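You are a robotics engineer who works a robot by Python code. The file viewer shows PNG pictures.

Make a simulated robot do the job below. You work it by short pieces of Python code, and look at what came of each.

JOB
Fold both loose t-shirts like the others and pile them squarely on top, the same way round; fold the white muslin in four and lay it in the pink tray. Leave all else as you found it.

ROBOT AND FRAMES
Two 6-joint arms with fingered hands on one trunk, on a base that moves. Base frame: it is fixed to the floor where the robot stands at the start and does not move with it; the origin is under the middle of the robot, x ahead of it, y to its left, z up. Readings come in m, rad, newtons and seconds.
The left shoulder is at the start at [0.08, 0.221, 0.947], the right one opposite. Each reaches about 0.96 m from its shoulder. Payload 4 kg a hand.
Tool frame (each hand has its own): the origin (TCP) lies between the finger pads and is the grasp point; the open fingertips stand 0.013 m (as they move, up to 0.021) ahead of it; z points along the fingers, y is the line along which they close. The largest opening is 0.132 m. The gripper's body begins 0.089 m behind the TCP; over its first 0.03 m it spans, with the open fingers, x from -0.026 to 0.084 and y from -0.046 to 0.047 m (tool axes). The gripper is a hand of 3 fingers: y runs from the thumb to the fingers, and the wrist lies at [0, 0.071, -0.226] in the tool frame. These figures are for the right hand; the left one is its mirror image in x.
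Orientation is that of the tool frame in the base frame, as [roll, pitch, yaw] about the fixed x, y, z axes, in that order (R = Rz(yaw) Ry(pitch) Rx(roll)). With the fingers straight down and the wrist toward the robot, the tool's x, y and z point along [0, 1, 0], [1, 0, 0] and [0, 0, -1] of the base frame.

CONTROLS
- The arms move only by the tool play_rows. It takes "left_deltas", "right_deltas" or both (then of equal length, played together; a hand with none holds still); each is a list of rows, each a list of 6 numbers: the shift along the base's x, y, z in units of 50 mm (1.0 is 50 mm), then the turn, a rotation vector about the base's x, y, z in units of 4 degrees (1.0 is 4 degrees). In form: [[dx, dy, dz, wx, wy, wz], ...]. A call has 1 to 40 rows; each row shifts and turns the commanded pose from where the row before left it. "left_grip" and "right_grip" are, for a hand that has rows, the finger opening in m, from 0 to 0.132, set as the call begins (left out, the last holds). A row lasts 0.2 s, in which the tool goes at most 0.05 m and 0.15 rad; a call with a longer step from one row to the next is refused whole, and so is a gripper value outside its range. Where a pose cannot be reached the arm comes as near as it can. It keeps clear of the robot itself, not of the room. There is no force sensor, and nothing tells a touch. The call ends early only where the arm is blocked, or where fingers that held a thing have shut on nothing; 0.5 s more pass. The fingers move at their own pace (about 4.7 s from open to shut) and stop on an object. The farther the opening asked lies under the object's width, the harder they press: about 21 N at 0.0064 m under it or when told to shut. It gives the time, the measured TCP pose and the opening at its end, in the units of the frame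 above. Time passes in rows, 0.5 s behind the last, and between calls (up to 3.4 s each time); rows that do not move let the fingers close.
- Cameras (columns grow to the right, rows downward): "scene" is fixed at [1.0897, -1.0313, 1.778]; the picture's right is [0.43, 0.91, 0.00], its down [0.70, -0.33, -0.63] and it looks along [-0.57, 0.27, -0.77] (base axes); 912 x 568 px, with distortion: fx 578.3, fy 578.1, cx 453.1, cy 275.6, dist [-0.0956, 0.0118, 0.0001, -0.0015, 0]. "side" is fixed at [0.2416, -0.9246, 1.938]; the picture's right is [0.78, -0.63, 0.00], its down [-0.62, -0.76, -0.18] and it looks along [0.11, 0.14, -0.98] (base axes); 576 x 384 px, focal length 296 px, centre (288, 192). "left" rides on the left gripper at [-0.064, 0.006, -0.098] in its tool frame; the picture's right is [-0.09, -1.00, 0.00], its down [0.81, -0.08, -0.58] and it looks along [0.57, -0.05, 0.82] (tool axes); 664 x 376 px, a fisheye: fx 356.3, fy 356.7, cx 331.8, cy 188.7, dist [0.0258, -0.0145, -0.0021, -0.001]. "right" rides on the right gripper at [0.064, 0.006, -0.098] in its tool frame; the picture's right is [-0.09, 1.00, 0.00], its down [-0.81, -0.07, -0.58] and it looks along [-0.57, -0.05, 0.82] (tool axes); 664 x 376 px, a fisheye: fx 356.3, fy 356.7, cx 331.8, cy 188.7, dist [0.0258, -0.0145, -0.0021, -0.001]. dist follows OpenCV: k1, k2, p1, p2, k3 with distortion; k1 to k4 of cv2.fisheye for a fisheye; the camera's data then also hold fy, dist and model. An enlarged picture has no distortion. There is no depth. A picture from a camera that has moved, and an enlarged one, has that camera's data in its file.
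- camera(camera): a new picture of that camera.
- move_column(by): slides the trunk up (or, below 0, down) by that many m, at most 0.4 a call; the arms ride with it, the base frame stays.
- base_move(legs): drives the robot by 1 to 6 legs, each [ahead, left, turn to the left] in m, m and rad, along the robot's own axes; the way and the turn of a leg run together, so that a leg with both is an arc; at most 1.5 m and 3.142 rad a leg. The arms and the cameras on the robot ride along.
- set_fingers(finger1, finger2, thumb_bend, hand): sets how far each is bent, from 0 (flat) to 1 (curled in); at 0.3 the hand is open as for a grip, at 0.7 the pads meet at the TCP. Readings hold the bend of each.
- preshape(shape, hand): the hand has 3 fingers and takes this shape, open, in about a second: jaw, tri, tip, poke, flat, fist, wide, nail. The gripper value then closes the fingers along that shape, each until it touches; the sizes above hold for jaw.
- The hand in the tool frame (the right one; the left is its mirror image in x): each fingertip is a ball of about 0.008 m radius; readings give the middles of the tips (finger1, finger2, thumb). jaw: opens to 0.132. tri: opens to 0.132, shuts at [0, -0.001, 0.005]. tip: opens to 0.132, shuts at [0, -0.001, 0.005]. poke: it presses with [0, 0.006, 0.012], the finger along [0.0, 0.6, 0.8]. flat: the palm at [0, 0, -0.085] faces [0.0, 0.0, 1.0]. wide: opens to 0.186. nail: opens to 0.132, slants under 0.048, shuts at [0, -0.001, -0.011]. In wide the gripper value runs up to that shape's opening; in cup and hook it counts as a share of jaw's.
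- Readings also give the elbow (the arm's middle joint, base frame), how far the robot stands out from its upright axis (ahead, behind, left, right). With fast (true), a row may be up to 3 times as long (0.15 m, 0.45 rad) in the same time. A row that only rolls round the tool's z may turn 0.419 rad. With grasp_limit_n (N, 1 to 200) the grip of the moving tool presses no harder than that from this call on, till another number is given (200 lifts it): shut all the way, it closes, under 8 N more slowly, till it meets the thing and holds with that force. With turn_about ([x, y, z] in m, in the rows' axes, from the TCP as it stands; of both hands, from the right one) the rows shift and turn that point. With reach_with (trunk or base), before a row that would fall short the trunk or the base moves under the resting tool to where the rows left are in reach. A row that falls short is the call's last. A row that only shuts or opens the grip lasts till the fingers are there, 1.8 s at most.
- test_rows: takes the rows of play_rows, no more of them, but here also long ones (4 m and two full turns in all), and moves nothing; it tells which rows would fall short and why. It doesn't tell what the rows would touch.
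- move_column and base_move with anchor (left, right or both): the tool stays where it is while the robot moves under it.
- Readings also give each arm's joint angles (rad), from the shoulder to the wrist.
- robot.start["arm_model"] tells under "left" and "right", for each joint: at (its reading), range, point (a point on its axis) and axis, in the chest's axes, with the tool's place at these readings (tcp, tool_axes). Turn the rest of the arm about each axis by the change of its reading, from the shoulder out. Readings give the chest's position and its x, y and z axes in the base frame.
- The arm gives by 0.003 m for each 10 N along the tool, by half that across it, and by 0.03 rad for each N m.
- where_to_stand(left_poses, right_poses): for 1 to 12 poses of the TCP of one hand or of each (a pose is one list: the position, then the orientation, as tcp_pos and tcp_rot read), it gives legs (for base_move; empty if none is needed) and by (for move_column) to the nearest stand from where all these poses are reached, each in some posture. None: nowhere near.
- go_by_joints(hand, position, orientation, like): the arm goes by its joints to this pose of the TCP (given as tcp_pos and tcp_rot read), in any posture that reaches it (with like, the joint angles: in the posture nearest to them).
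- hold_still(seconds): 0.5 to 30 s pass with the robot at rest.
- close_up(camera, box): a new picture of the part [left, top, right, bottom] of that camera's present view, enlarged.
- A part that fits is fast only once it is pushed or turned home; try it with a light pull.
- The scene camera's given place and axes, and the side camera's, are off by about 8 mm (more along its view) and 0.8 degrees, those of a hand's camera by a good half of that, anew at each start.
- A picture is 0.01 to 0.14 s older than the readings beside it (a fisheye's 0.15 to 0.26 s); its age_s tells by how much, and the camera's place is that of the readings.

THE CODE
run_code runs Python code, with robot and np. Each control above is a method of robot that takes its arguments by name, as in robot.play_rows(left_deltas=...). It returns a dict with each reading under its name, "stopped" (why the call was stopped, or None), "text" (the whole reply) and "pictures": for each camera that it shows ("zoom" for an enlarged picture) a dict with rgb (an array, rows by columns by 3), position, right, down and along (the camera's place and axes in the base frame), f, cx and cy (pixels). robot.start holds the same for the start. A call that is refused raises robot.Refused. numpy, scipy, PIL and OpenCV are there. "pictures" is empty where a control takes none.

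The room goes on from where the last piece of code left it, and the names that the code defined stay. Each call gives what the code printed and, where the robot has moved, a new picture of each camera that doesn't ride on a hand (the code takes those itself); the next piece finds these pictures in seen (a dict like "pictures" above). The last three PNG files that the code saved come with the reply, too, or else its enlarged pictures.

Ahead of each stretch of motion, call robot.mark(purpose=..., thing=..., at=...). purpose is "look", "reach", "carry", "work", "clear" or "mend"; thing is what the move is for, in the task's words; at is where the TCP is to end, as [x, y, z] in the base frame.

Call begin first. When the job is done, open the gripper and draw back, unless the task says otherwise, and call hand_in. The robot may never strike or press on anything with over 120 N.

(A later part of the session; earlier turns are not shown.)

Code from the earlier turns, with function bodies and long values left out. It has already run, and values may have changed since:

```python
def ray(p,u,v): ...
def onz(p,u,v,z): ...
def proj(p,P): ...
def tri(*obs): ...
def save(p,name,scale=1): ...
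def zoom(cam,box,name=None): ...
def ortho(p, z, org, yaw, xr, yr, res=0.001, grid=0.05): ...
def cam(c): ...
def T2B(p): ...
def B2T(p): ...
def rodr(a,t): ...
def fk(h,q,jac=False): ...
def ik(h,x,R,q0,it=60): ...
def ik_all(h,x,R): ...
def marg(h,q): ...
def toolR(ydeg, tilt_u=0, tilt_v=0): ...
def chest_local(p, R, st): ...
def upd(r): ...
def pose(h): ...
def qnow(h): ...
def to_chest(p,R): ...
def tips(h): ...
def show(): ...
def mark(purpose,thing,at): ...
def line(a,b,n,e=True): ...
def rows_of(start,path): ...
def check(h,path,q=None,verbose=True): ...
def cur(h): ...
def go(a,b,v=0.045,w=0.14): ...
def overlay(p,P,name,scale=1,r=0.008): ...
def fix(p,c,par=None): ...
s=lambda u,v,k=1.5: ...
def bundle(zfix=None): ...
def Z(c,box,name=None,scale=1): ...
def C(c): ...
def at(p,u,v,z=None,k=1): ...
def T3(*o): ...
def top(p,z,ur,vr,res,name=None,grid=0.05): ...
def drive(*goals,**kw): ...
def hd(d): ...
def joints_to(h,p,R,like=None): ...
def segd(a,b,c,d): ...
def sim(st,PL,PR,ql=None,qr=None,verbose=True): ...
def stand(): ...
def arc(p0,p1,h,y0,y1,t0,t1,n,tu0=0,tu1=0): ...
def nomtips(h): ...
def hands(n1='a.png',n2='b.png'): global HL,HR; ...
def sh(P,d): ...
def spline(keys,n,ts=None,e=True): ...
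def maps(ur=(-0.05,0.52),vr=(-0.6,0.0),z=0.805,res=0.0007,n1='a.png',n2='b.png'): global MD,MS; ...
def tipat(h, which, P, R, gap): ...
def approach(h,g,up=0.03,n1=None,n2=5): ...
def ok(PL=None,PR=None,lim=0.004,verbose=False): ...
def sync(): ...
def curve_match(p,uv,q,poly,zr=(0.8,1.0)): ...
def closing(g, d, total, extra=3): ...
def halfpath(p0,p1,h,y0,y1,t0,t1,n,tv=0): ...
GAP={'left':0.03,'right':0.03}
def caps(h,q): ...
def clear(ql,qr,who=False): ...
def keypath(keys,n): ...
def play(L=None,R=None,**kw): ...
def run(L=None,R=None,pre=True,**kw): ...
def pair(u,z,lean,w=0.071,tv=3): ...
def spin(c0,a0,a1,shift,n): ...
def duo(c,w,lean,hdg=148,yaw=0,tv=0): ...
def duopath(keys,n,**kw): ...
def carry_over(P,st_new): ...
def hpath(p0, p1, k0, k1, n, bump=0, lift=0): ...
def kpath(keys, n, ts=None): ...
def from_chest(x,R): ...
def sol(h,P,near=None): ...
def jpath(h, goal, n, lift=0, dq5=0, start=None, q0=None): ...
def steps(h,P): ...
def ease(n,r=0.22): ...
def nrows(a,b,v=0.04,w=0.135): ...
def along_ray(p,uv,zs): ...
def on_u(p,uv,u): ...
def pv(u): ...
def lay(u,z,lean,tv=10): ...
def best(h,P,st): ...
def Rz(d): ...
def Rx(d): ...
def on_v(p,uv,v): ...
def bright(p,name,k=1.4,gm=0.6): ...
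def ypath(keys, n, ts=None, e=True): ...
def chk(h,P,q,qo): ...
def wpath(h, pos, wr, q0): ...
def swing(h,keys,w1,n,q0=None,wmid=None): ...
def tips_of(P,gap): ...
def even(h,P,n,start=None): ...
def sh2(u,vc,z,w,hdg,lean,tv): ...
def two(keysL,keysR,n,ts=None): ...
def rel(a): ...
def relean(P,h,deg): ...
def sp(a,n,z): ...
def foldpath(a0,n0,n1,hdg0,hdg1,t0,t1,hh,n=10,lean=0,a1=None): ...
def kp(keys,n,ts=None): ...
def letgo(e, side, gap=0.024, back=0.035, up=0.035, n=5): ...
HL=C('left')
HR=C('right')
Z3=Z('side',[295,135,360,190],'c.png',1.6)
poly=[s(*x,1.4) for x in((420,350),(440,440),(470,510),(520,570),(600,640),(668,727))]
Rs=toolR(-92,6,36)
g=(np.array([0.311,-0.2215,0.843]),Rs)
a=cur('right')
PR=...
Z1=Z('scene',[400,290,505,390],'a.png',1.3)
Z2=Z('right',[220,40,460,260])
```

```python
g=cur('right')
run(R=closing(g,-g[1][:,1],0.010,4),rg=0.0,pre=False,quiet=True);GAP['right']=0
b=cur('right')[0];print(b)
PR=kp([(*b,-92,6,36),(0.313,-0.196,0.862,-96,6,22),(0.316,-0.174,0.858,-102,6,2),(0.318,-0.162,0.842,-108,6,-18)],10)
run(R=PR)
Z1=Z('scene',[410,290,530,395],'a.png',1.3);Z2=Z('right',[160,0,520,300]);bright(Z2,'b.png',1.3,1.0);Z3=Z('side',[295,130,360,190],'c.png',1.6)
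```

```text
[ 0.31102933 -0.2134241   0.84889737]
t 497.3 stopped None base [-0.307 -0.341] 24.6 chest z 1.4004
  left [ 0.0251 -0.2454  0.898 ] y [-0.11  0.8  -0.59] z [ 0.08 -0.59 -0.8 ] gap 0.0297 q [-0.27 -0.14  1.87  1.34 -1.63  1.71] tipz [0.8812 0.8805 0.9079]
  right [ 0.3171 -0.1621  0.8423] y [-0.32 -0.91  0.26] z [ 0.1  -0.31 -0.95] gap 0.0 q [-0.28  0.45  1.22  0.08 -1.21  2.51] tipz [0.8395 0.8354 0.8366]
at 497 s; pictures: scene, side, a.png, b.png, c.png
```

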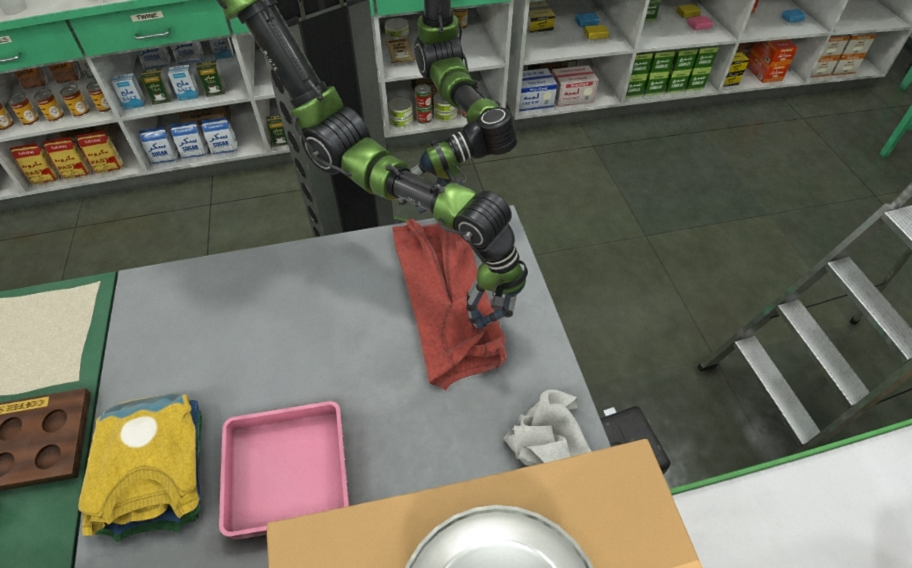

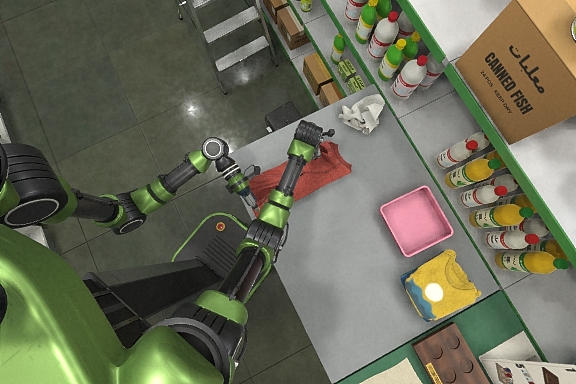

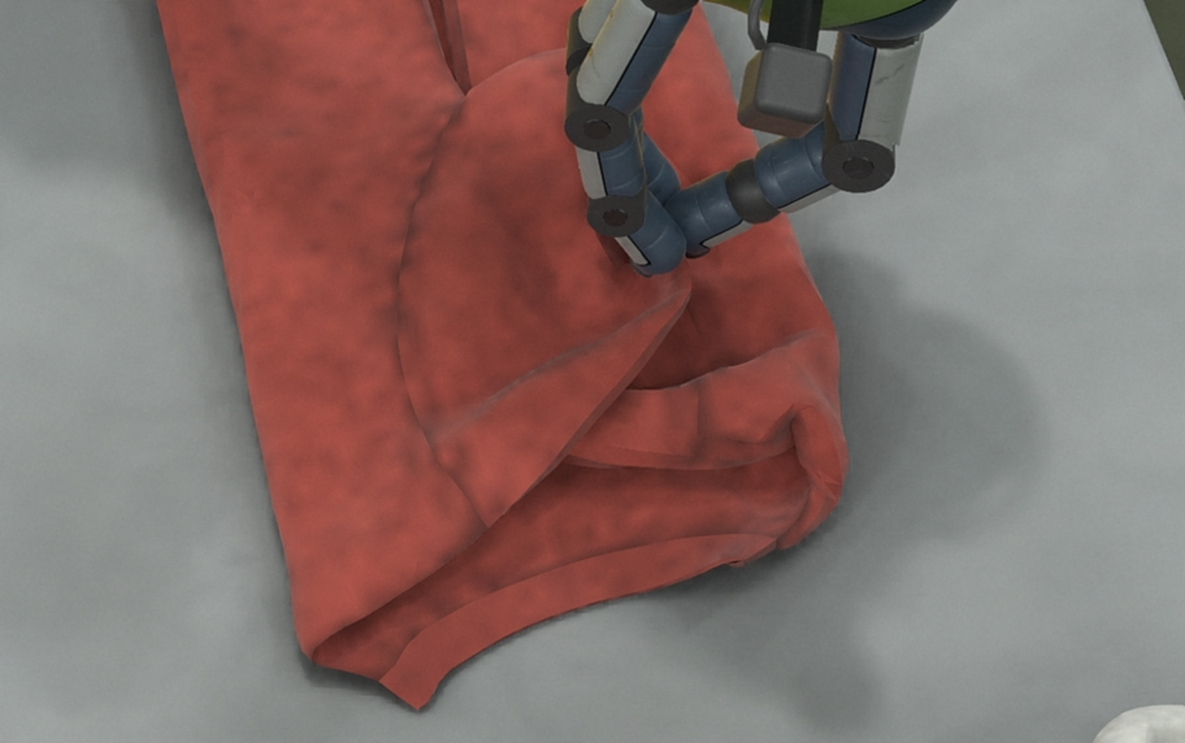

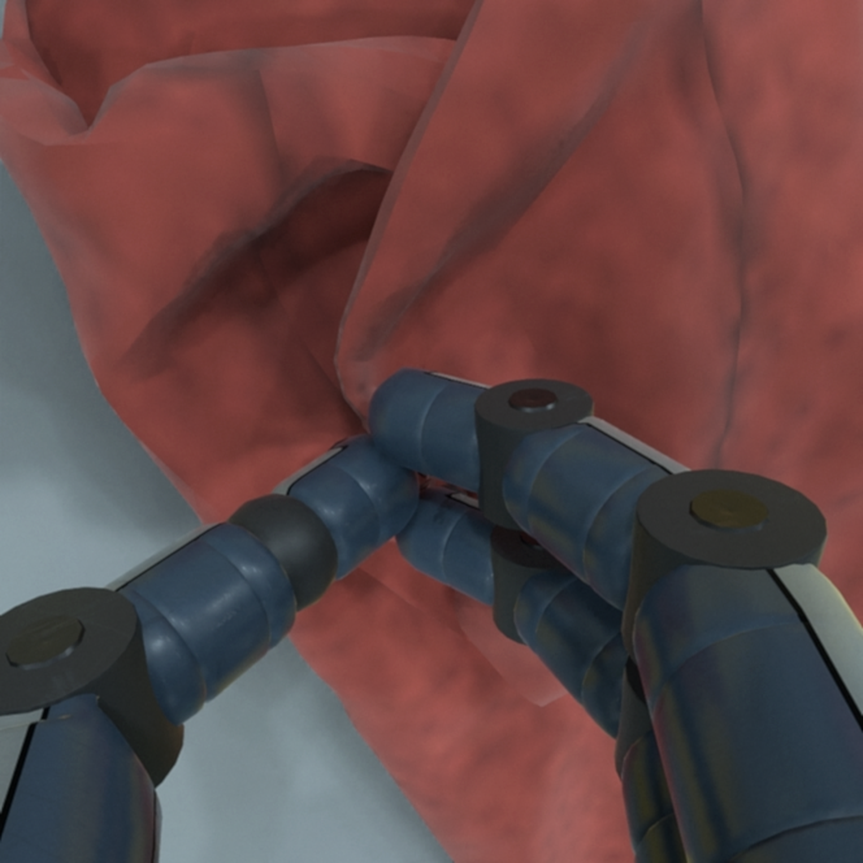

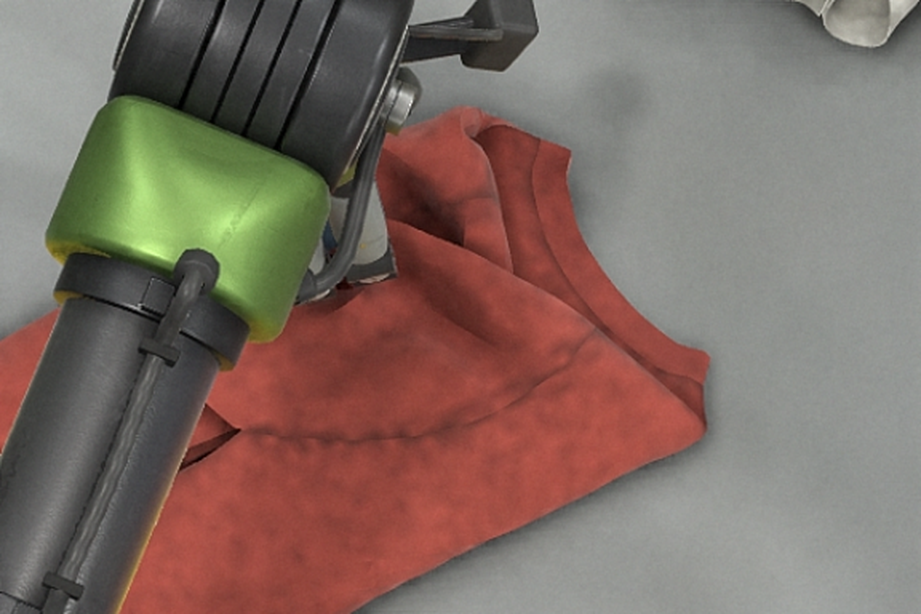

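```python
b=cur('right');eR=(np.array([0.318,-0.1625,0.833]),toolR(-110,6,-26))
run(R=line(b,eR,3),quiet=True)
PR=letgo(eR,1,back=0.035,up=0.04);GAP['right']=0.028
mark('clear','red t-shirt',PR[-1][0])
run(R=PR,rg=0.028)
maps(ur=(-0.05,0.54),vr=(-0.56,0.04),z=0.81,res=0.0006,n2=None)
stH=(-0.315,-0.212,0,1.40);GAP['left']=0.028
for hg,tv in((100,12),(110,12),(110,18),(120,15)):
    keys=[duo((0.03,-0.214,0.817),0.063,0,hg,0,tv),duo((0.10,-0.214,0.93),0.06,15,hg,0,tv),duo((0.22,-0.212,0.97),0.06,0,hg,0,tv),duo((0.36,-0.21,0.86),0.06,-15,hg,0,tv)]
    print(hg,tv);sim(stH,[keys[0][0]]+duopath(keys,12)[0],[keys[0][1]]+duopath(keys,12)[1])
```

```text
t 500.8 stopped None base [-0.307 -0.341] 24.6 chest z 1.4004
  left [ 0.0251 -0.2454  0.898 ] y [-0.11  0.8  -0.59] z [ 0.08 -0.59 -0.8 ] gap 0.0297 q [-0.27 -0.14  1.87  1.34 -1.63  1.71] tipz [0.8812 0.8805 0.9079]
  right [ 0.3091 -0.1574  0.9087] y [-0.36 -0.85  0.38] z [ 0.1  -0.44 -0.89] gap 0.0283 q [-0.34  0.52  1.3  -0.06 -1.43  2.6 ] tipz [0.9157 0.9103 0.8968]
100 12
  left err 0.007 qmin [-0.18 -0.33  0.08  0.81 -1.7   1.58] qmax [-0.07  1.04  2.21  0.94 -1.31  2.15] elbow z 1.02
  right err 0.007 qmin [-0.16 -0.33  0.07  0.82 -1.7   1.58] qmax [-0.07  1.05  2.21  0.94 -1.3   2.15] elbow z 1.02
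  clear [0.02  0.019 0.018 0.016 0.014 0.013 0.013 0.014 0.014 0.014 0.013 0.013 0.015]
110 12
  left err 0.000 qmin [-0.2  -0.36  0.46  0.75 -1.61  1.88] qmax [-0.07  0.86  2.23  0.88 -1.25  2.3 ] elbow z 1.02
  right err 0.000 qmin [-0.18 -0.36  0.45  0.76 -1.61  1.88] qmax [-0.08  0.87  2.23  0.89 -1.26  2.29] elbow z 1.02
  clear [0.024 0.023 0.022 0.02  0.019 0.018 0.018 0.018 0.018 0.018 0.017 0.017 0.017]
110 18
  left err 0.000 qmin [-0.12 -0.37  0.35  0.89 -1.58  1.79] qmax [-0.04  0.9   2.2   1.   -1.27  2.26] elbow z 1.02
  right err 0.000 qmin [-0.1  -0.37  0.34  0.9  -1.58  1.78] qmax [-0.05  0.9   2.2   1.01 -1.29  2.26] elbow z 1.02
  clear [0.035 0.034 0.033 0.031 0.03  0.029 0.029 0.029 0.028 0.028 0.028 0.027 0.027]
120 15
  left err 0.000 qmin [-0.19 -0.39  0.62  0.73 -1.52  2.08] qmax [-0.07  0.78  2.23  0.88 -1.14  2.43] elbow z 1.02
  right err 0.000 qmin [-0.17 -0.39  0.61  0.75 -1.52  2.08] qmax [-0.07  0.78  2.23  0.88 -1.15  2.43] elbow z 1.02
  clear [0.036 0.036 0.035 0.033 0.032 0.031 0.031 0.03  0.03  0.03  0.029 0.028 0.028]
at 501 s; pictures: scene, side, a.png
```

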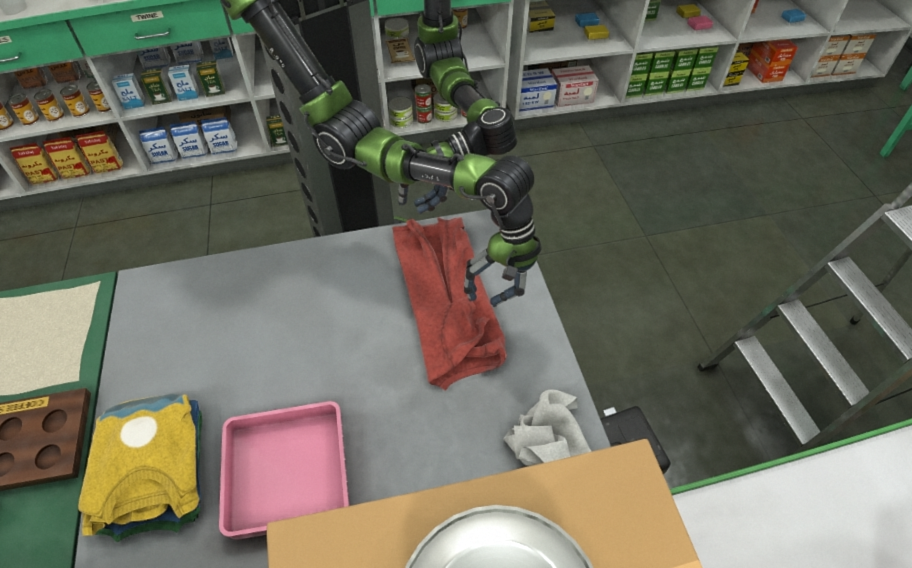

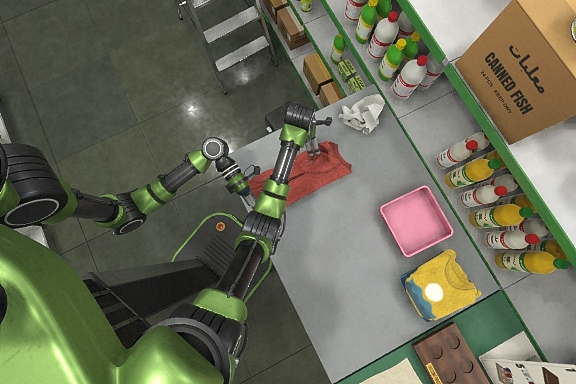

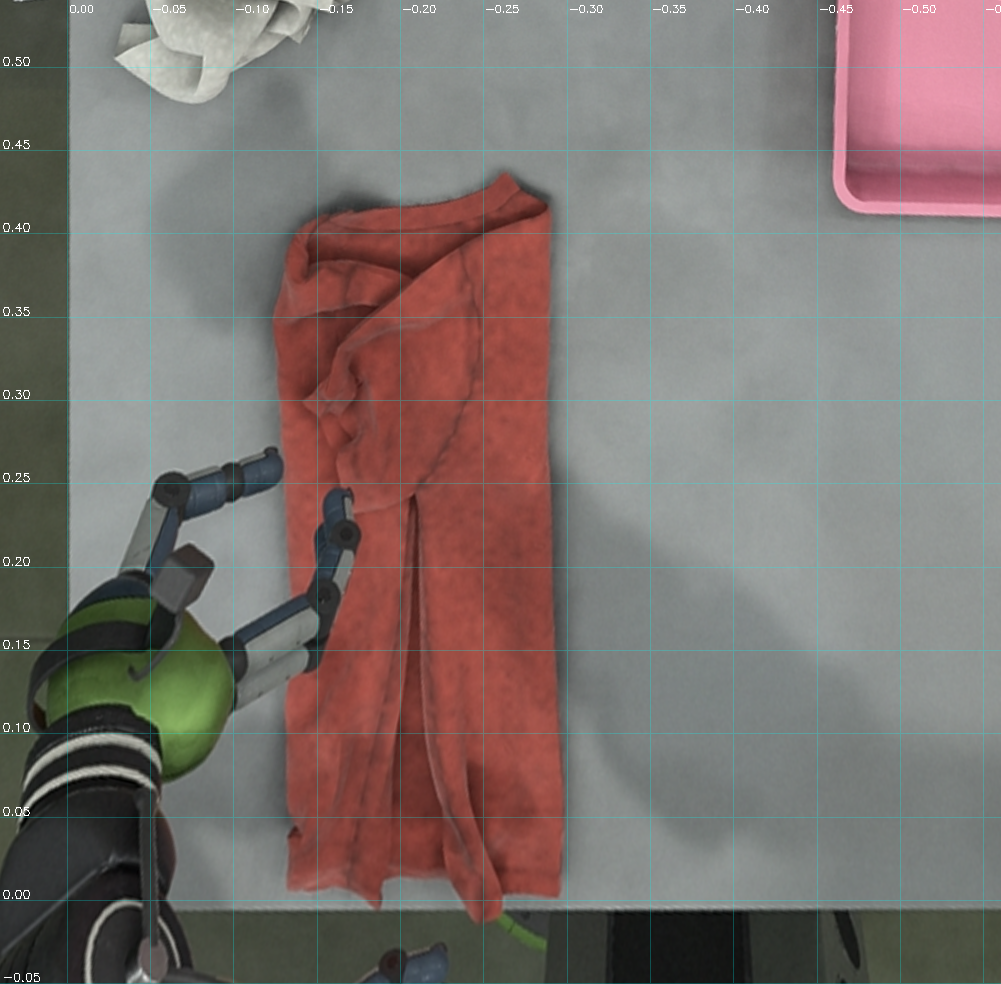

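```python
mark('reach','red t-shirt',(0.03,-0.276,0.818))
drive((-0.315,-0.212,0))
gL=(np.array([0.031,-0.1505,0.8185]),toolR(108,0,-12));gR=(np.array([0.029,-0.2775,0.8185]),toolR(-108,0,12))
pL=sh(gL,(0,0.004,0.04));pR=sh(gR,(0,-0.004,0.04))
a=cur('left');b=cur('right')
PL=spline([a,(np.array([0.03,-0.19,0.888]),toolR(104,2,-22)),pL],9);PL+=[pL]*4
PR=spline([b,(np.array([0.15,-0.30,0.90]),toolR(-118,2,0)),pR],13)
print(steps('left',PL),steps('right',PR),ok(PL,PR,verbose=True))
run(L=PL,R=PR)
HL=C('left');overlay(HL,T2B(tips_of(gL,0.029)),'a.png',1.5);HR=C('right');overlay(HR,T2B(tips_of(gR,0.028)),'b.png',1.5)
```

```text
t 502.6 stopped None base [-0.317 -0.208] -0.9 chest z 1.4004
  left [ 0.0259 -0.2644  0.898 ] y [ 0.24  0.77 -0.59] z [-0.18 -0.57 -0.8 ] gap 0.0297 q [-0.27 -0.14  1.87  1.34 -1.63  1.71] tipz [0.8812 0.8805 0.9079]
  right [ 0.3208 -0.3074  0.9087] y [-0.69 -0.62  0.38] z [-0.09 -0.44 -0.89] gap 0.0283 q [-0.34  0.52  1.3  -0.06 -1.43  2.6 ] tipz [0.9156 0.9103 0.8968]
left [-0.26 -0.36  1.89  0.81 -1.6   1.74] [-0.17 -0.16  2.15  1.31 -1.33  2.08]
right [-0.33 -0.35  1.34 -0.04 -1.5   2.07] [-0.16  0.49  2.12  0.82 -1.39  2.58]
clear 0.032
(np.float64(0.021), np.float64(0.161)) (np.float64(0.033), np.float64(0.105)) True
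Traceback (most recent call last):
  File "code170", line 9, in <module>
    run(L=PL,R=PR)
    ~~~^^^^^^^^^^^
  File "code57", line 16, in run
    return play(L=L,R=R,**kw)
  File "code57", line 4, in play
    r=_play(L=L,R=R,**kw)
  File "code7", line 51, in play
    r=upd(robot.play_rows(**a,**kw))
          ~~~~~~~~~~~~~~~^^^^^^^^^^
Refused: row 3 steps farther than a row can; nothing moved
at 503 s; pictures: scene, side
```

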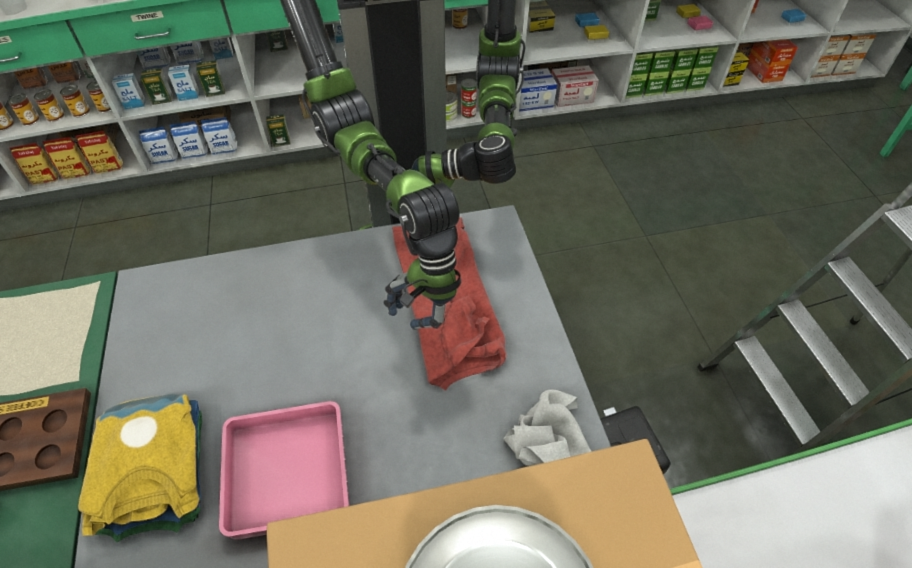

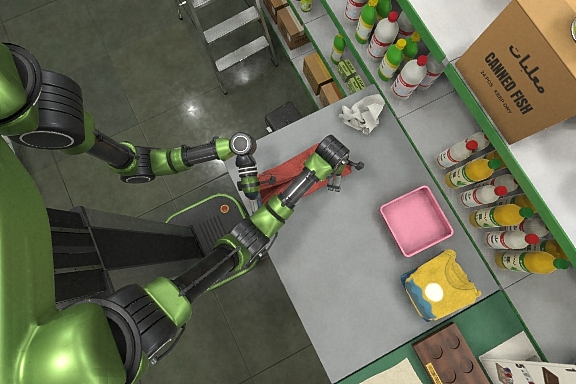

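```python
PL=even('left',spline([a,(np.array([0.03,-0.19,0.888]),toolR(96,0,-22)),pL],40,e=False),11);PL+=[pL]*2
print(steps('left',PL))
run(L=PL,R=PR)
HL=C('left');overlay(HL,T2B(tips_of(gL,0.029)),'a.png',1.5);HR=C('right');overlay(HR,T2B(tips_of(gR,0.028)),'b.png',1.5)
```

```text
(np.float64(0.017), np.float64(0.083))
t 505.8 stopped None base [-0.317 -0.208] -0.8 chest z 1.4004
  left [ 0.0308 -0.1453  0.8585] y [-0.3   0.93 -0.2 ] z [ 0.   -0.21 -0.98] gap 0.0297 q [-0.17 -0.36  2.13  0.81 -1.37  2.08] tipz [0.8488 0.8494 0.8586]
  right [ 0.0288 -0.2798  0.8589] y [-0.31 -0.93 -0.2 ] z [-0.    0.21 -0.98] gap 0.0283 q [-0.17 -0.35  2.12  0.82 -1.38  2.07] tipz [0.849  0.8509 0.86  ]
[[417.1, 133.5], [416.0, 208.6], [573.1, 185.7]]
[[594.0, 193.9], [592.9, 116.3], [436.2, 170.5]]
at 506 s; pictures: scene, side, a.png, b.png
```

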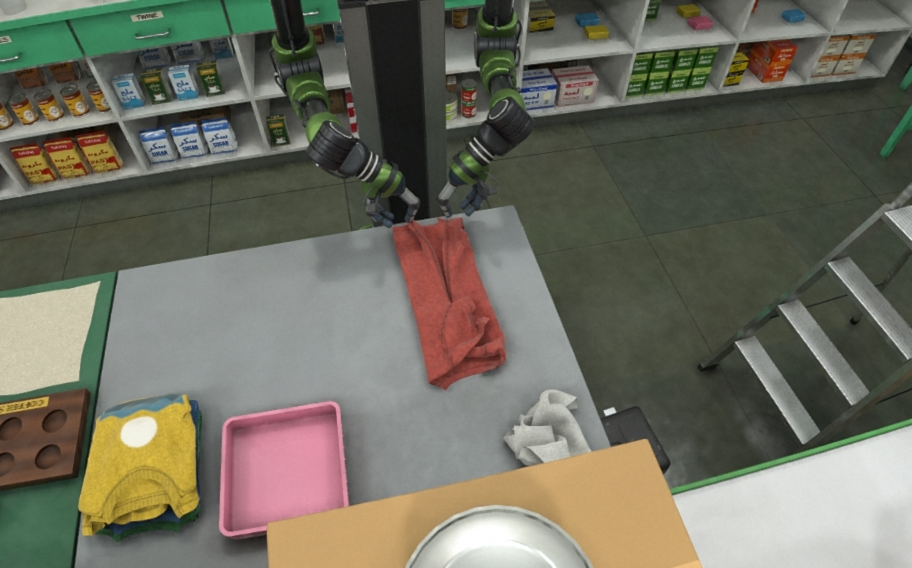

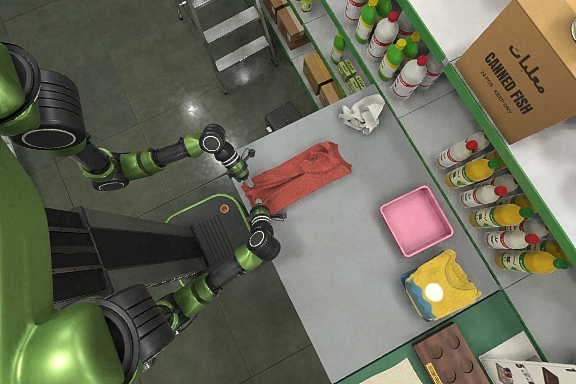

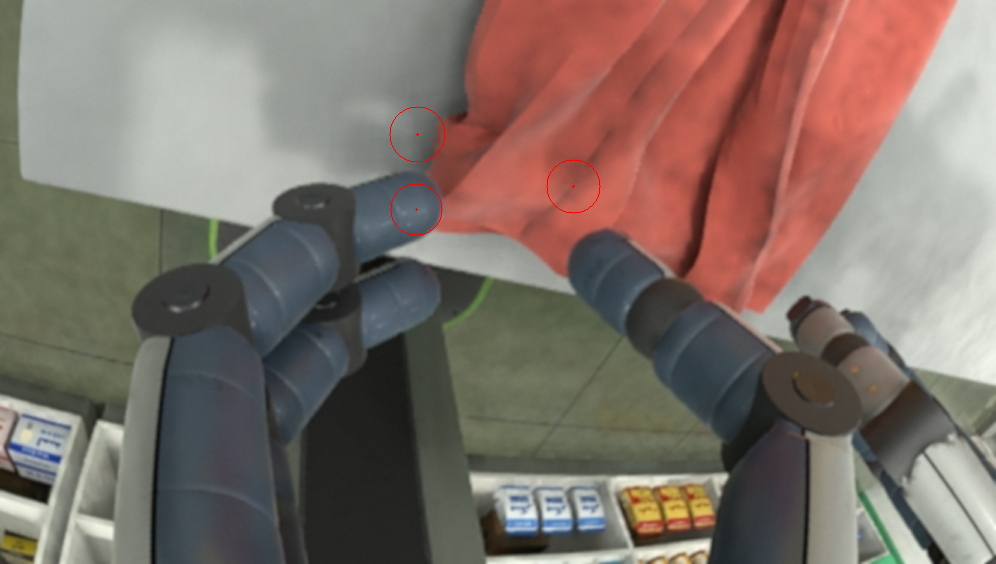

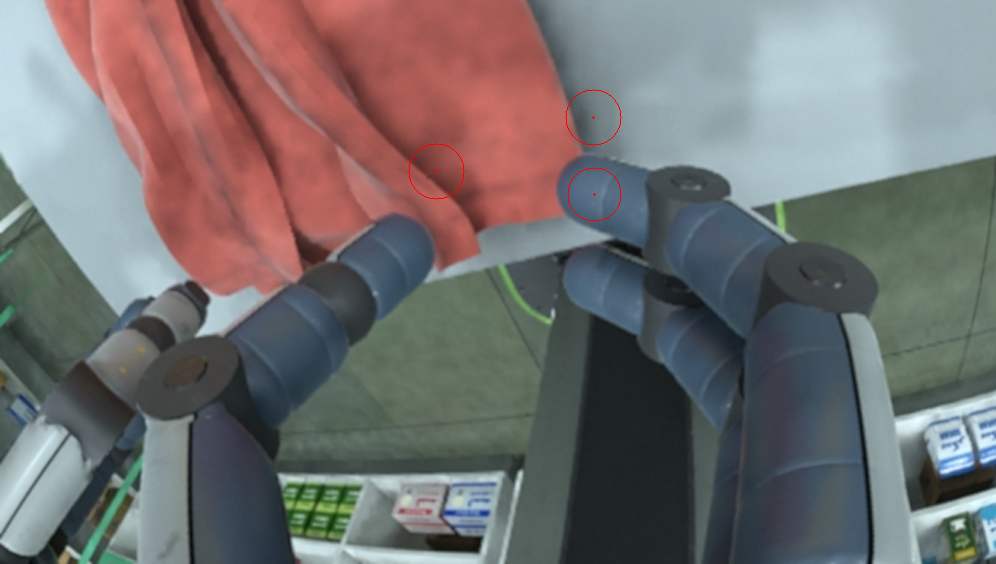

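```python
gL=sh(gL,(0.002,-0.001,-0.0003));gR=sh(gR,(0.002,-0.003,-0.0003))
run(L=line(cur('left'),gL,5),R=line(cur('right'),gR,5),quiet=True)
PL=closing(gL,hd(-72),0.008,6);PR=closing(gR,hd(72),0.008,6);GAP['left']=GAP['right']=0.01
run(L=PL,R=PR,lg=0.0,rg=0.0,pre=False,quiet=True);GAP['left']=GAP['right']=0
a=cur('left')[0];b=cur('right')[0];print(a,b)
kL=[(*a,108,0,-12),(0.040,a[1]+0.002,0.86,106,6,-12),(0.072,a[1]+0.003,0.92,104,8,-12)]
kR=[(*b,-108,0,12),(0.038,b[1]-0.002,0.86,-106,6,12),(0.070,b[1]-0.002,0.92,-104,8,12)]
mark('work','red t-shirt',(0.37,-0.27,0.85))
run(L=kp(kL,8),R=kp(kR,8))
Z1=Z('scene',[350,160,540,400],'a.png',1.3);HL=C('left');HR=C('right');save(np.concatenate([HL['rgb'],HR['rgb']],0),'c.png',1.3)
```

```text
clear 0.026
clear 0.022
[ 0.03547214 -0.15910845  0.8182    ] [ 0.03347214 -0.27289155  0.8182    ]
clear 0.029
t 511.7 stopped None base [-0.317 -0.208] -0.8 chest z 1.4004
  left [ 0.0721 -0.1544  0.9196] y [-0.23  0.95 -0.23] z [ 0.13 -0.21 -0.97] gap 0.0 q [-0.18 -0.28  2.24  0.79 -1.43  2.08] tipz [0.9137 0.9128 0.9182]
  right [ 0.07   -0.2736  0.9204] y [-0.23 -0.94 -0.23] z [ 0.14  0.21 -0.97] gap 0.0 q [-0.18 -0.28  2.24  0.8  -1.44  2.07] tipz [0.9176 0.9112 0.9163]
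at 512 s; pictures: scene, side, a.png, c.png
```

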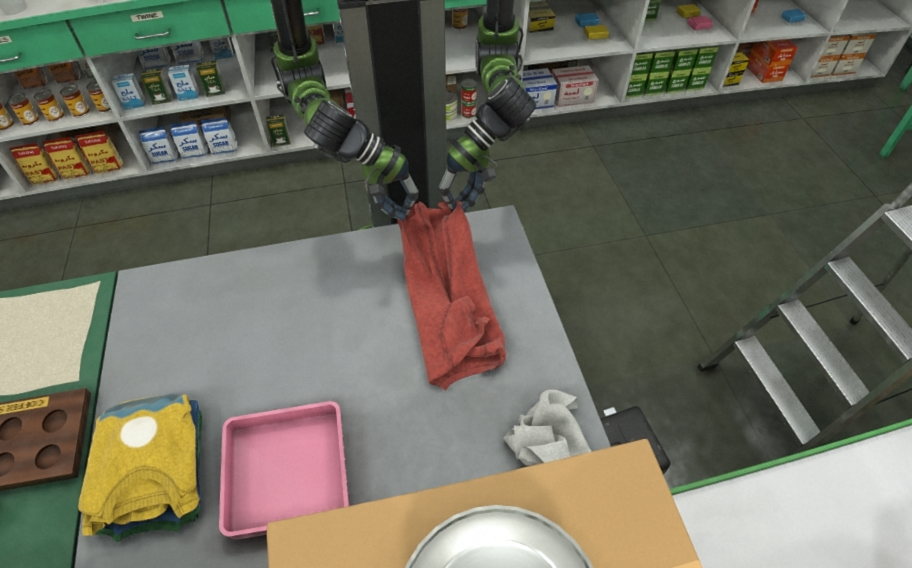

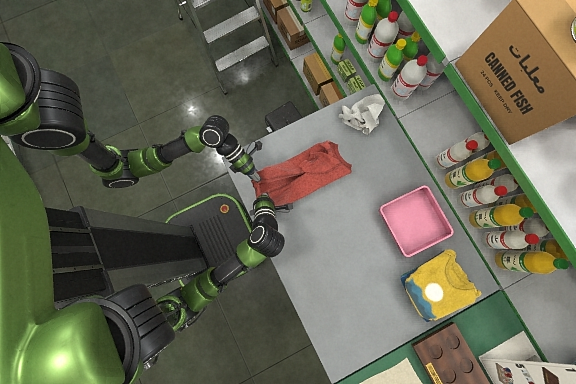

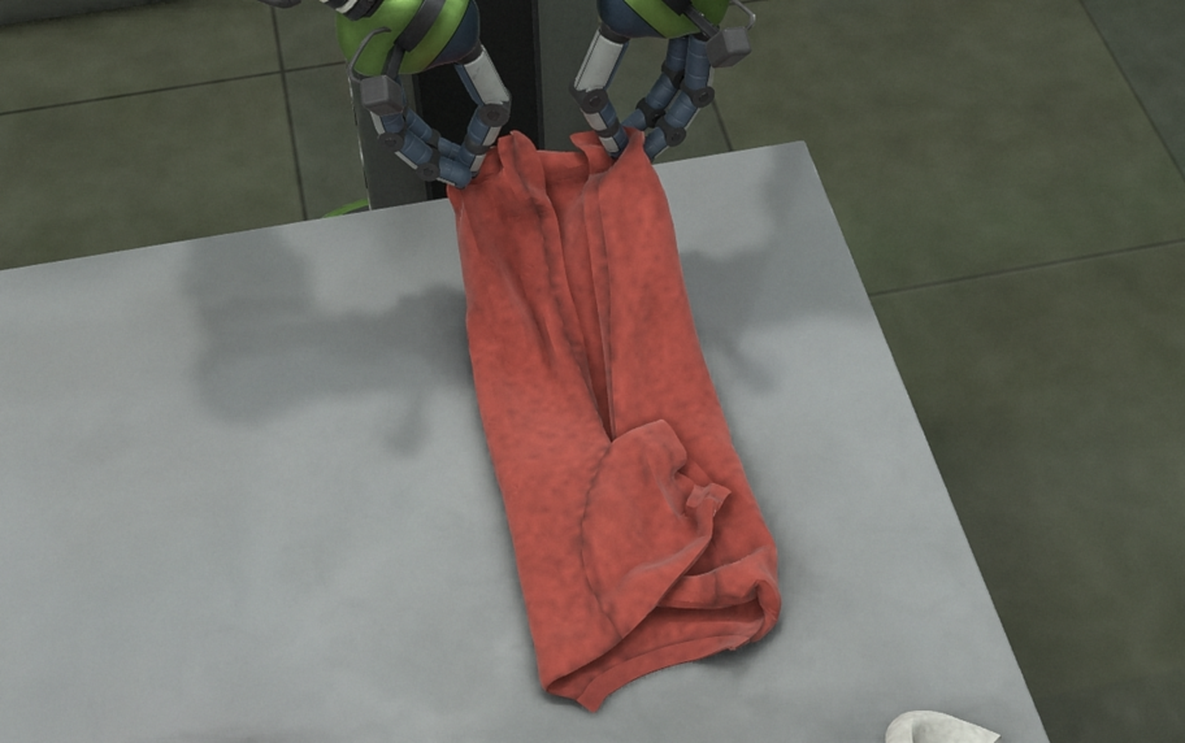

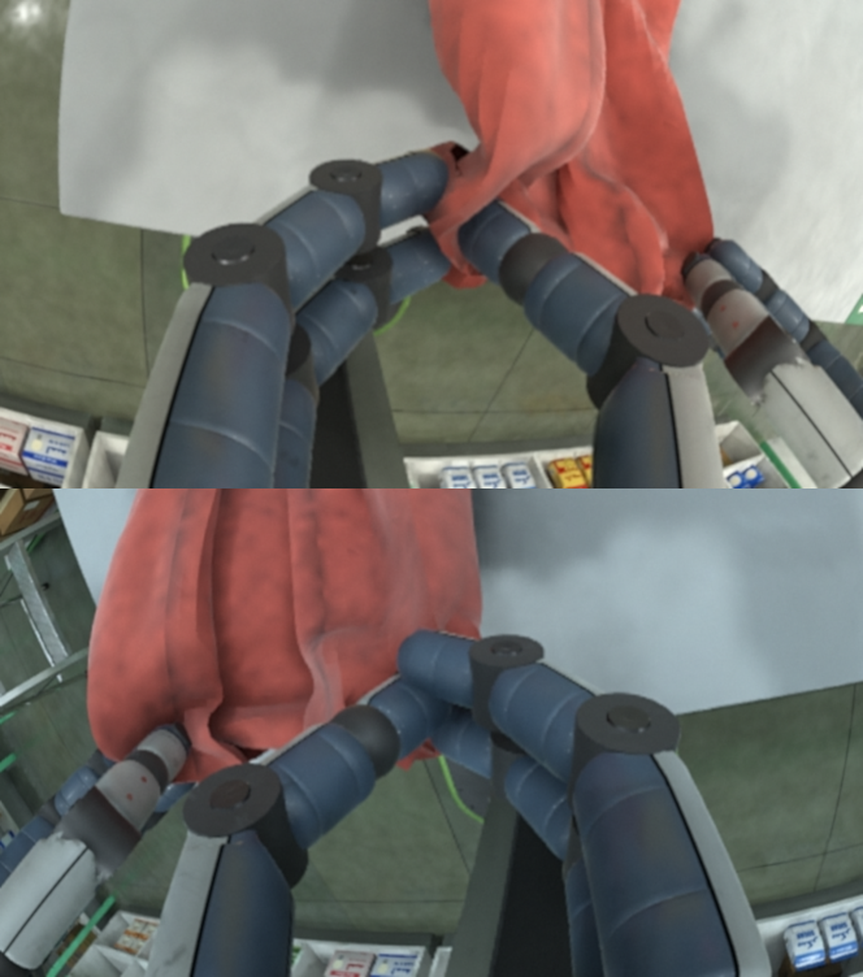

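```python
a=cur('left')[0];b=cur('right')[0]
kL=[(*a,104,8,-12),(0.135,-0.152,0.958,104,4,-12),(0.215,-0.149,0.970,105,-2,-12),(0.295,-0.146,0.945,106,-8,-12),(0.352,-0.145,0.885,108,-12,-12)]
kR=[(*b,-104,8,12),(0.133,-0.274,0.958,-104,4,12),(0.214,-0.273,0.970,-105,-2,12),(0.295,-0.271,0.945,-106,-8,12),(0.353,-0.270,0.885,-108,-12,12)]
PL=kp(kL,16);PR=kp(kR,16);print(steps('left',PL),ok(PL,PR,verbose=True))
run(L=PL,R=PR)
maps(ur=(0.1,0.54),vr=(-0.45,0.02),z=0.815,res=0.0005);HL=C('left');HR=C('right');save(np.concatenate([HL['rgb'],HR['rgb']],0),'c.png',1.3)
```

```text
left [-0.19 -0.26  0.84  0.79 -1.68  1.99] [-0.06  0.7   2.23  0.86 -1.44  2.25]
right [-0.17 -0.26  0.78  0.81 -1.68  1.97] [-0.09  0.73  2.23  0.87 -1.43  2.24]
clear 0.032
(np.float64(0.027), np.float64(0.035)) True
t 516.1 stopped None base [-0.317 -0.208] -0.8 chest z 1.4004
  left [ 0.352  -0.1443  0.8845] y [-0.32  0.94 -0.13] z [-0.2  -0.2  -0.96] gap 0.0 q [-0.06  0.68  0.89  0.86 -1.47  2.  ] tipz [0.8753 0.882  0.8815]
  right [ 0.3538 -0.2684  0.8844] y [-0.32 -0.94 -0.13] z [-0.2   0.21 -0.96] gap 0.0 q [-0.09  0.71  0.84  0.86 -1.44  1.99] tipz [0.8775 0.8799 0.8812]
at 516 s; pictures: scene, side, a.png, b.png, c.png
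```

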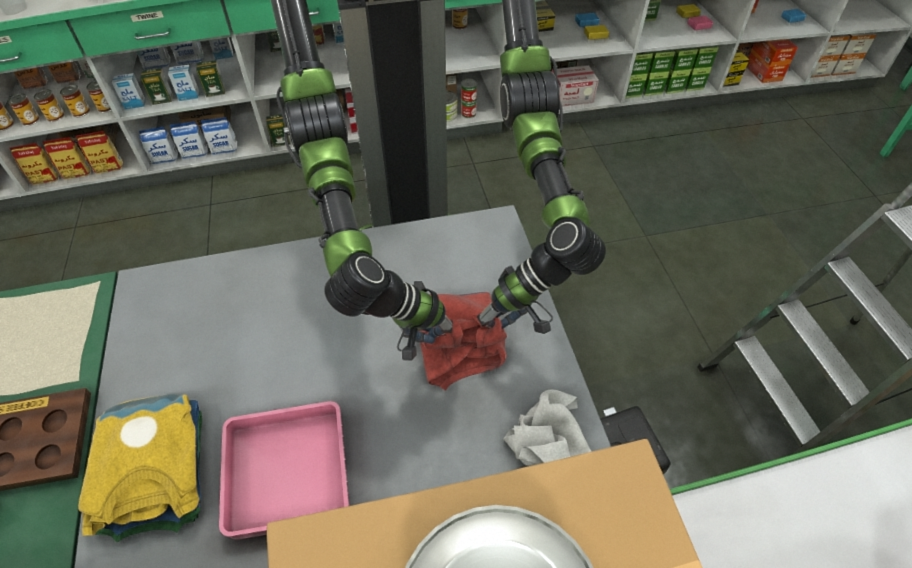

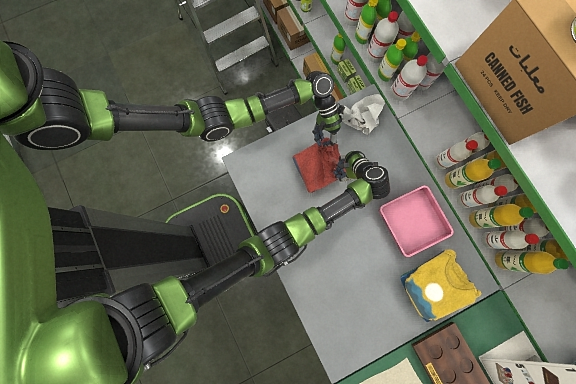

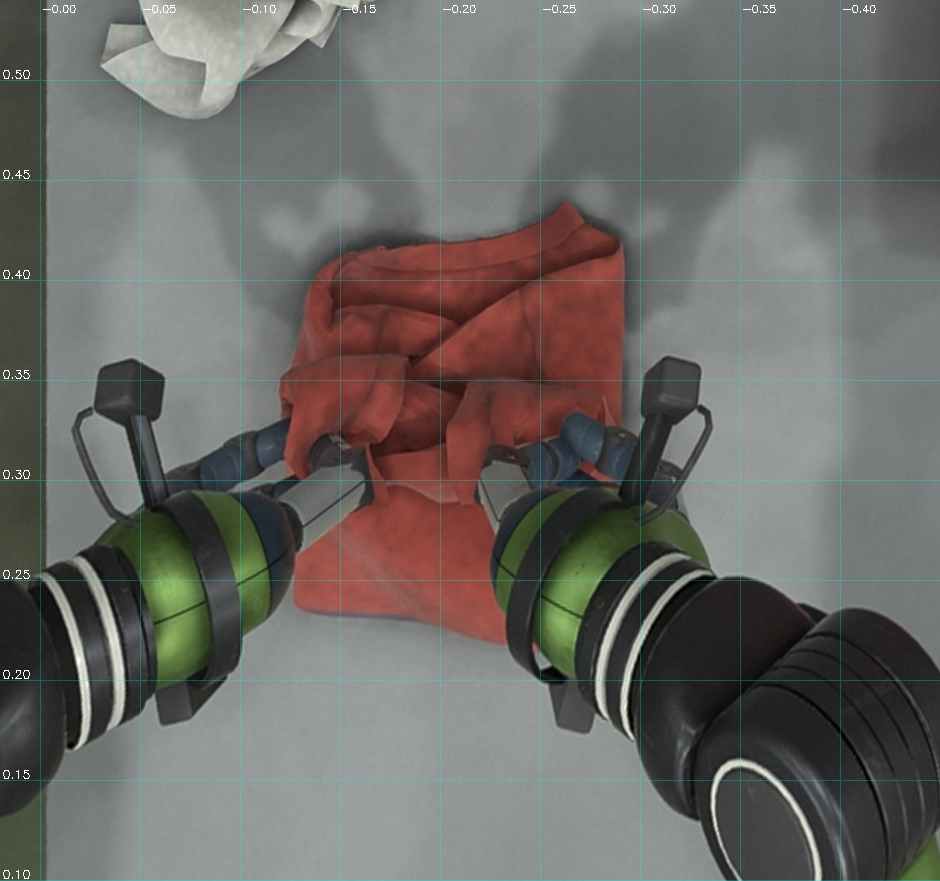

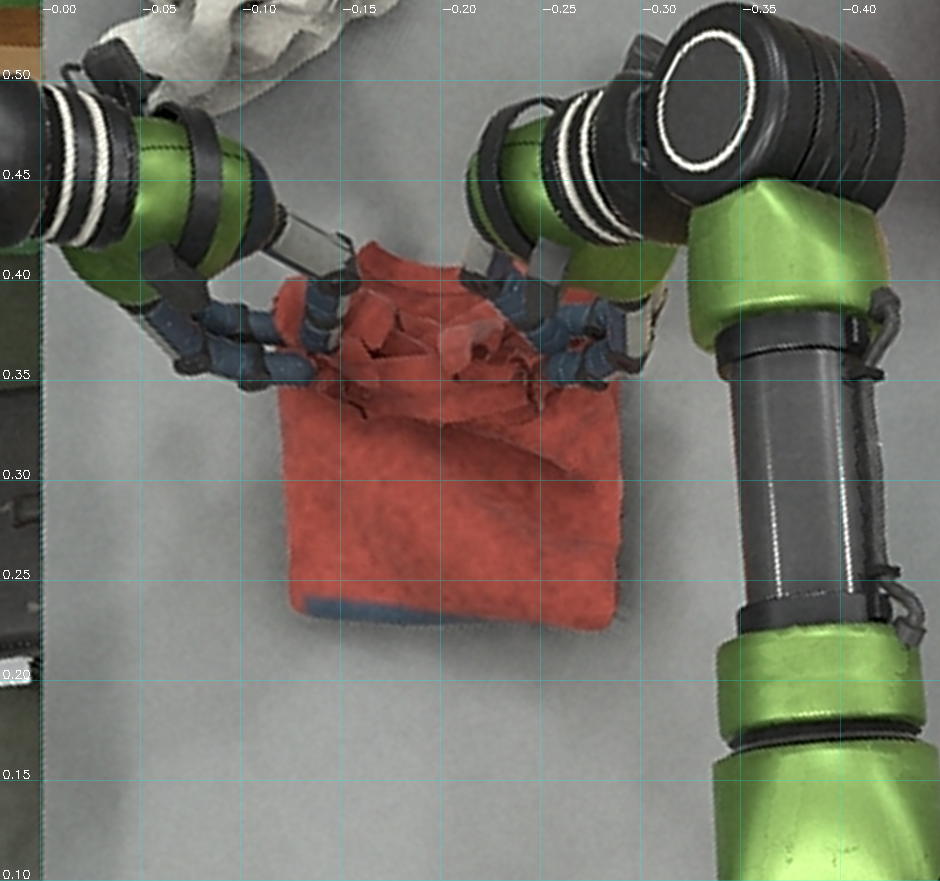

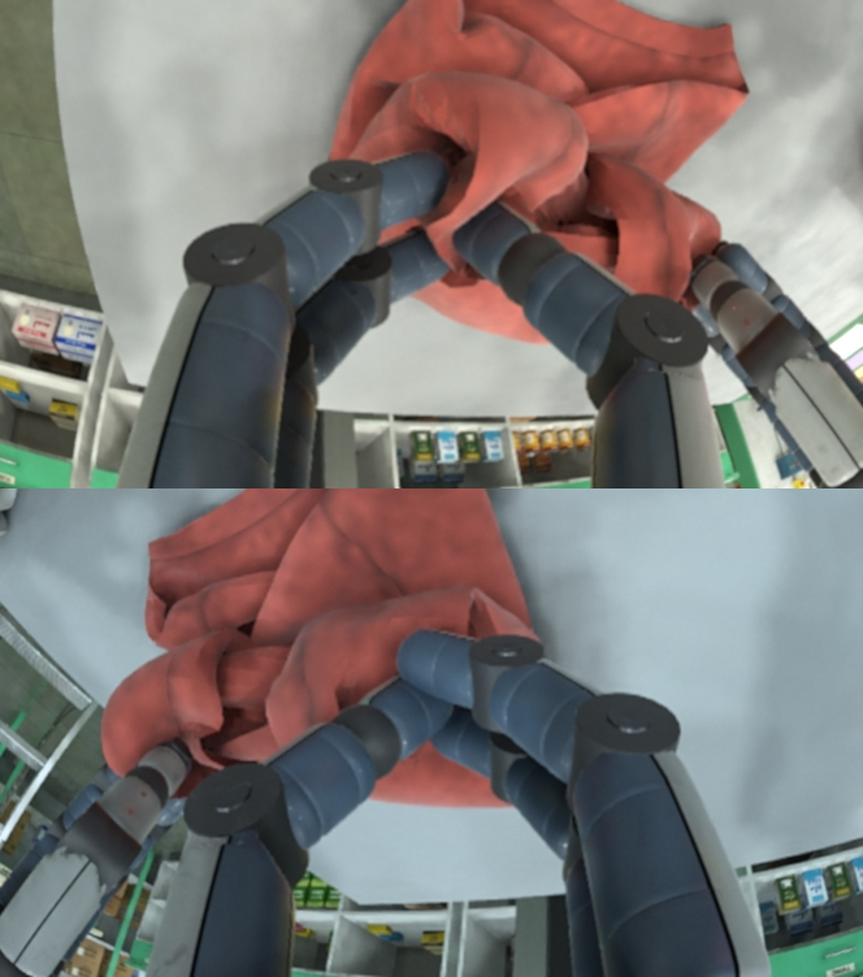

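```python
a=cur('left')[0];b=cur('right')[0]
kL=[(*a,108,-12,-12),(0.354,-0.145,0.866,110,-14,-12),(0.376,-0.145,0.868,114,-17,-12)]
kR=[(*b,-108,-12,12),(0.355,-0.270,0.866,-110,-14,12),(0.377,-0.270,0.868,-114,-17,12)]
PL=kp(kL,8);PR=kp(kR,8);print(ok(PL,PR,verbose=True))
```

```text
left [-0.06  0.69  0.21  0.86 -1.45  1.87] [-0.06  1.    0.85  0.89 -1.23  1.99]
BAD right 7 8 0.0096 [-0.09  1.04  0.13  0.9  -1.2   1.85] [ 0.377 -0.27   0.868]
right [-0.09  0.72  0.14  0.87 -1.43  1.83] [-0.09  1.04  0.8   0.9  -1.2   1.98]
clear 0.039
False
at 516 s; pictures: none, as the robot has not moved
```

```python
show()
p=Z('scene',[200,150,620,430],'z1.png',2)
```

```text
t 516.1 stopped None base [-0.317 -0.208] -0.8 chest z 1.4004
  left [ 0.352  -0.1443  0.8845] y [-0.32  0.94 -0.13] z [-0.2  -0.2  -0.96] gap 0.0 q [-0.06  0.68  0.89  0.86 -1.47  2.  ] tipz [0.8753 0.882  0.8815]
  right [ 0.3538 -0.2684  0.8844] y [-0.32 -0.94 -0.13] z [-0.2   0.21 -0.96] gap 0.0 q [-0.09  0.71  0.84  0.86 -1.44  1.99] tipz [0.8775 0.8799 0.8812]
at 516 s; pictures: z1.png
```

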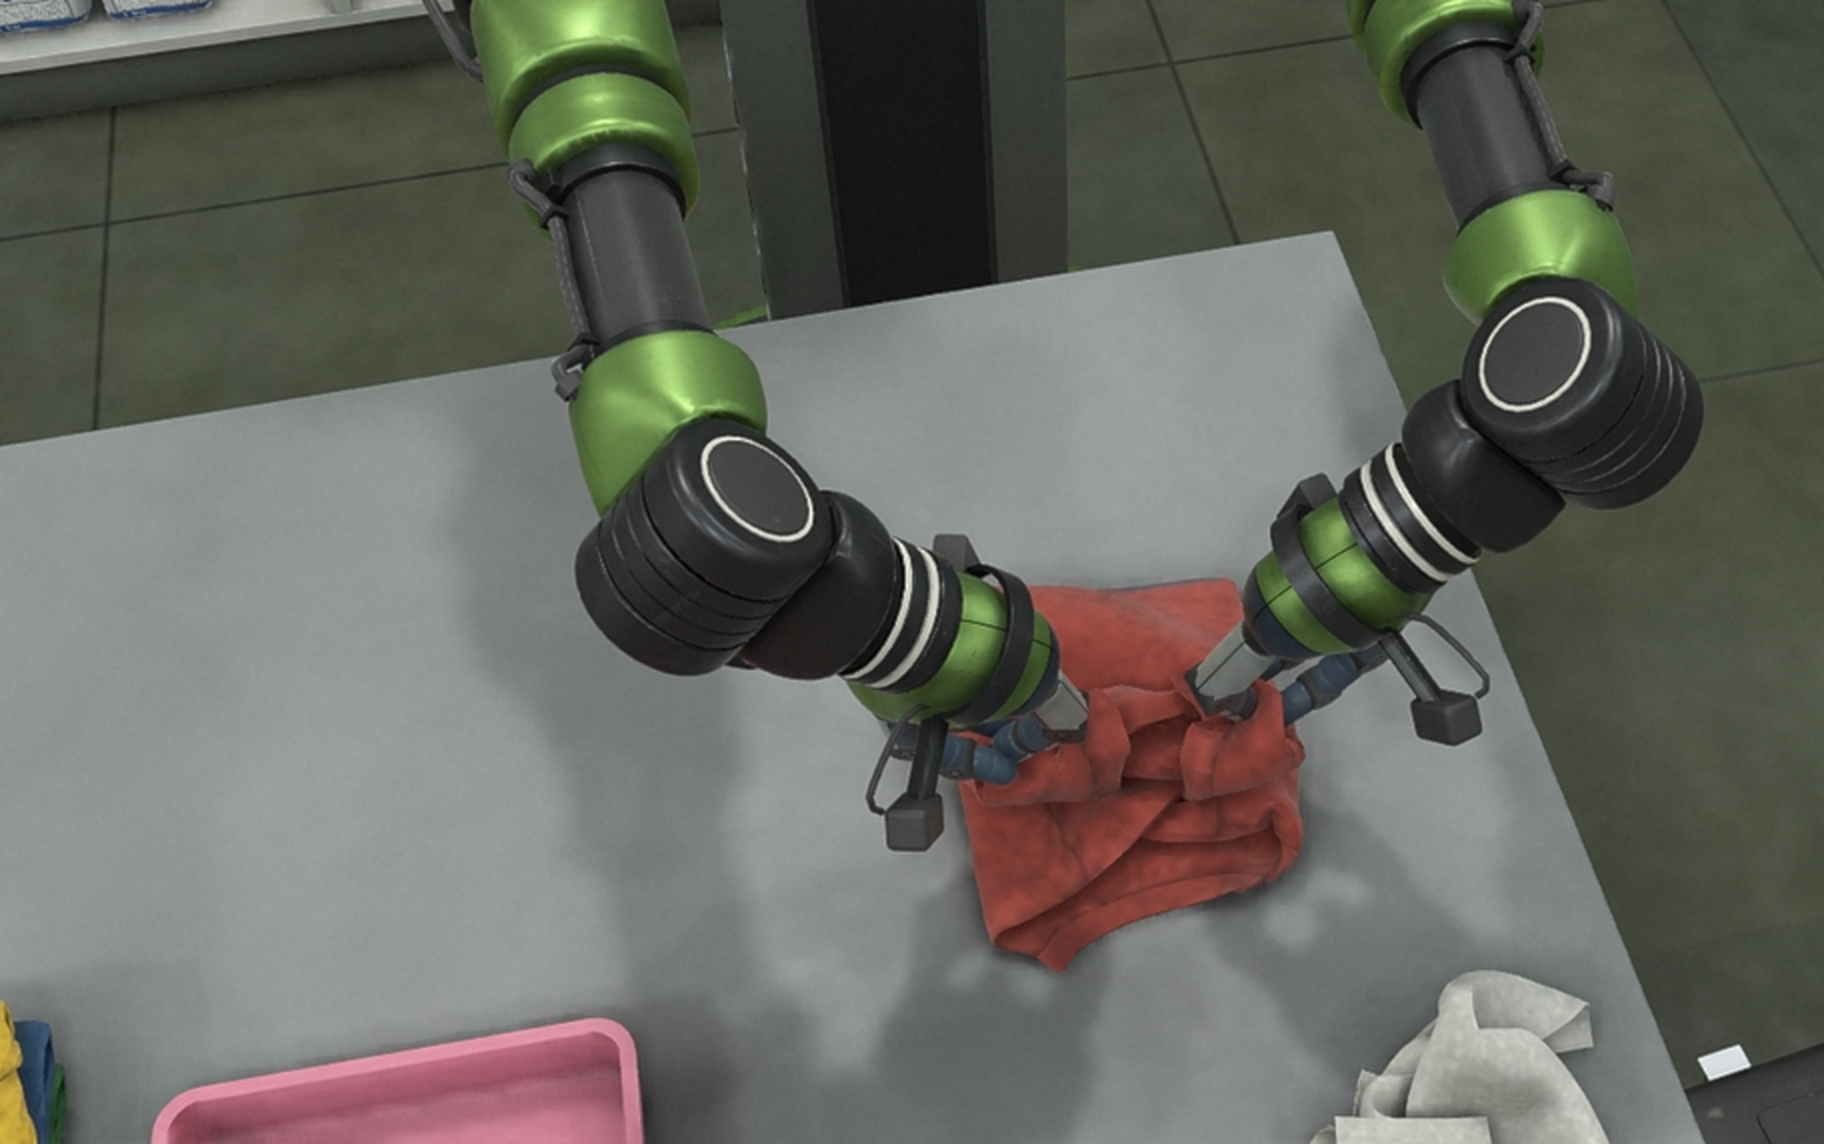

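```python
ps=Z('scene',[400,265,530,385],'z1.png',1)
pl=C('left');pr=C('right')
from PIL import Image
im=np.vstack([pl['rgb'],pr['rgb']]);Image.fromarray(im).resize((1328,1504),Image.LANCZOS).save('h.png')
```

```text
at 516 s; pictures: z1.png, h.png
```

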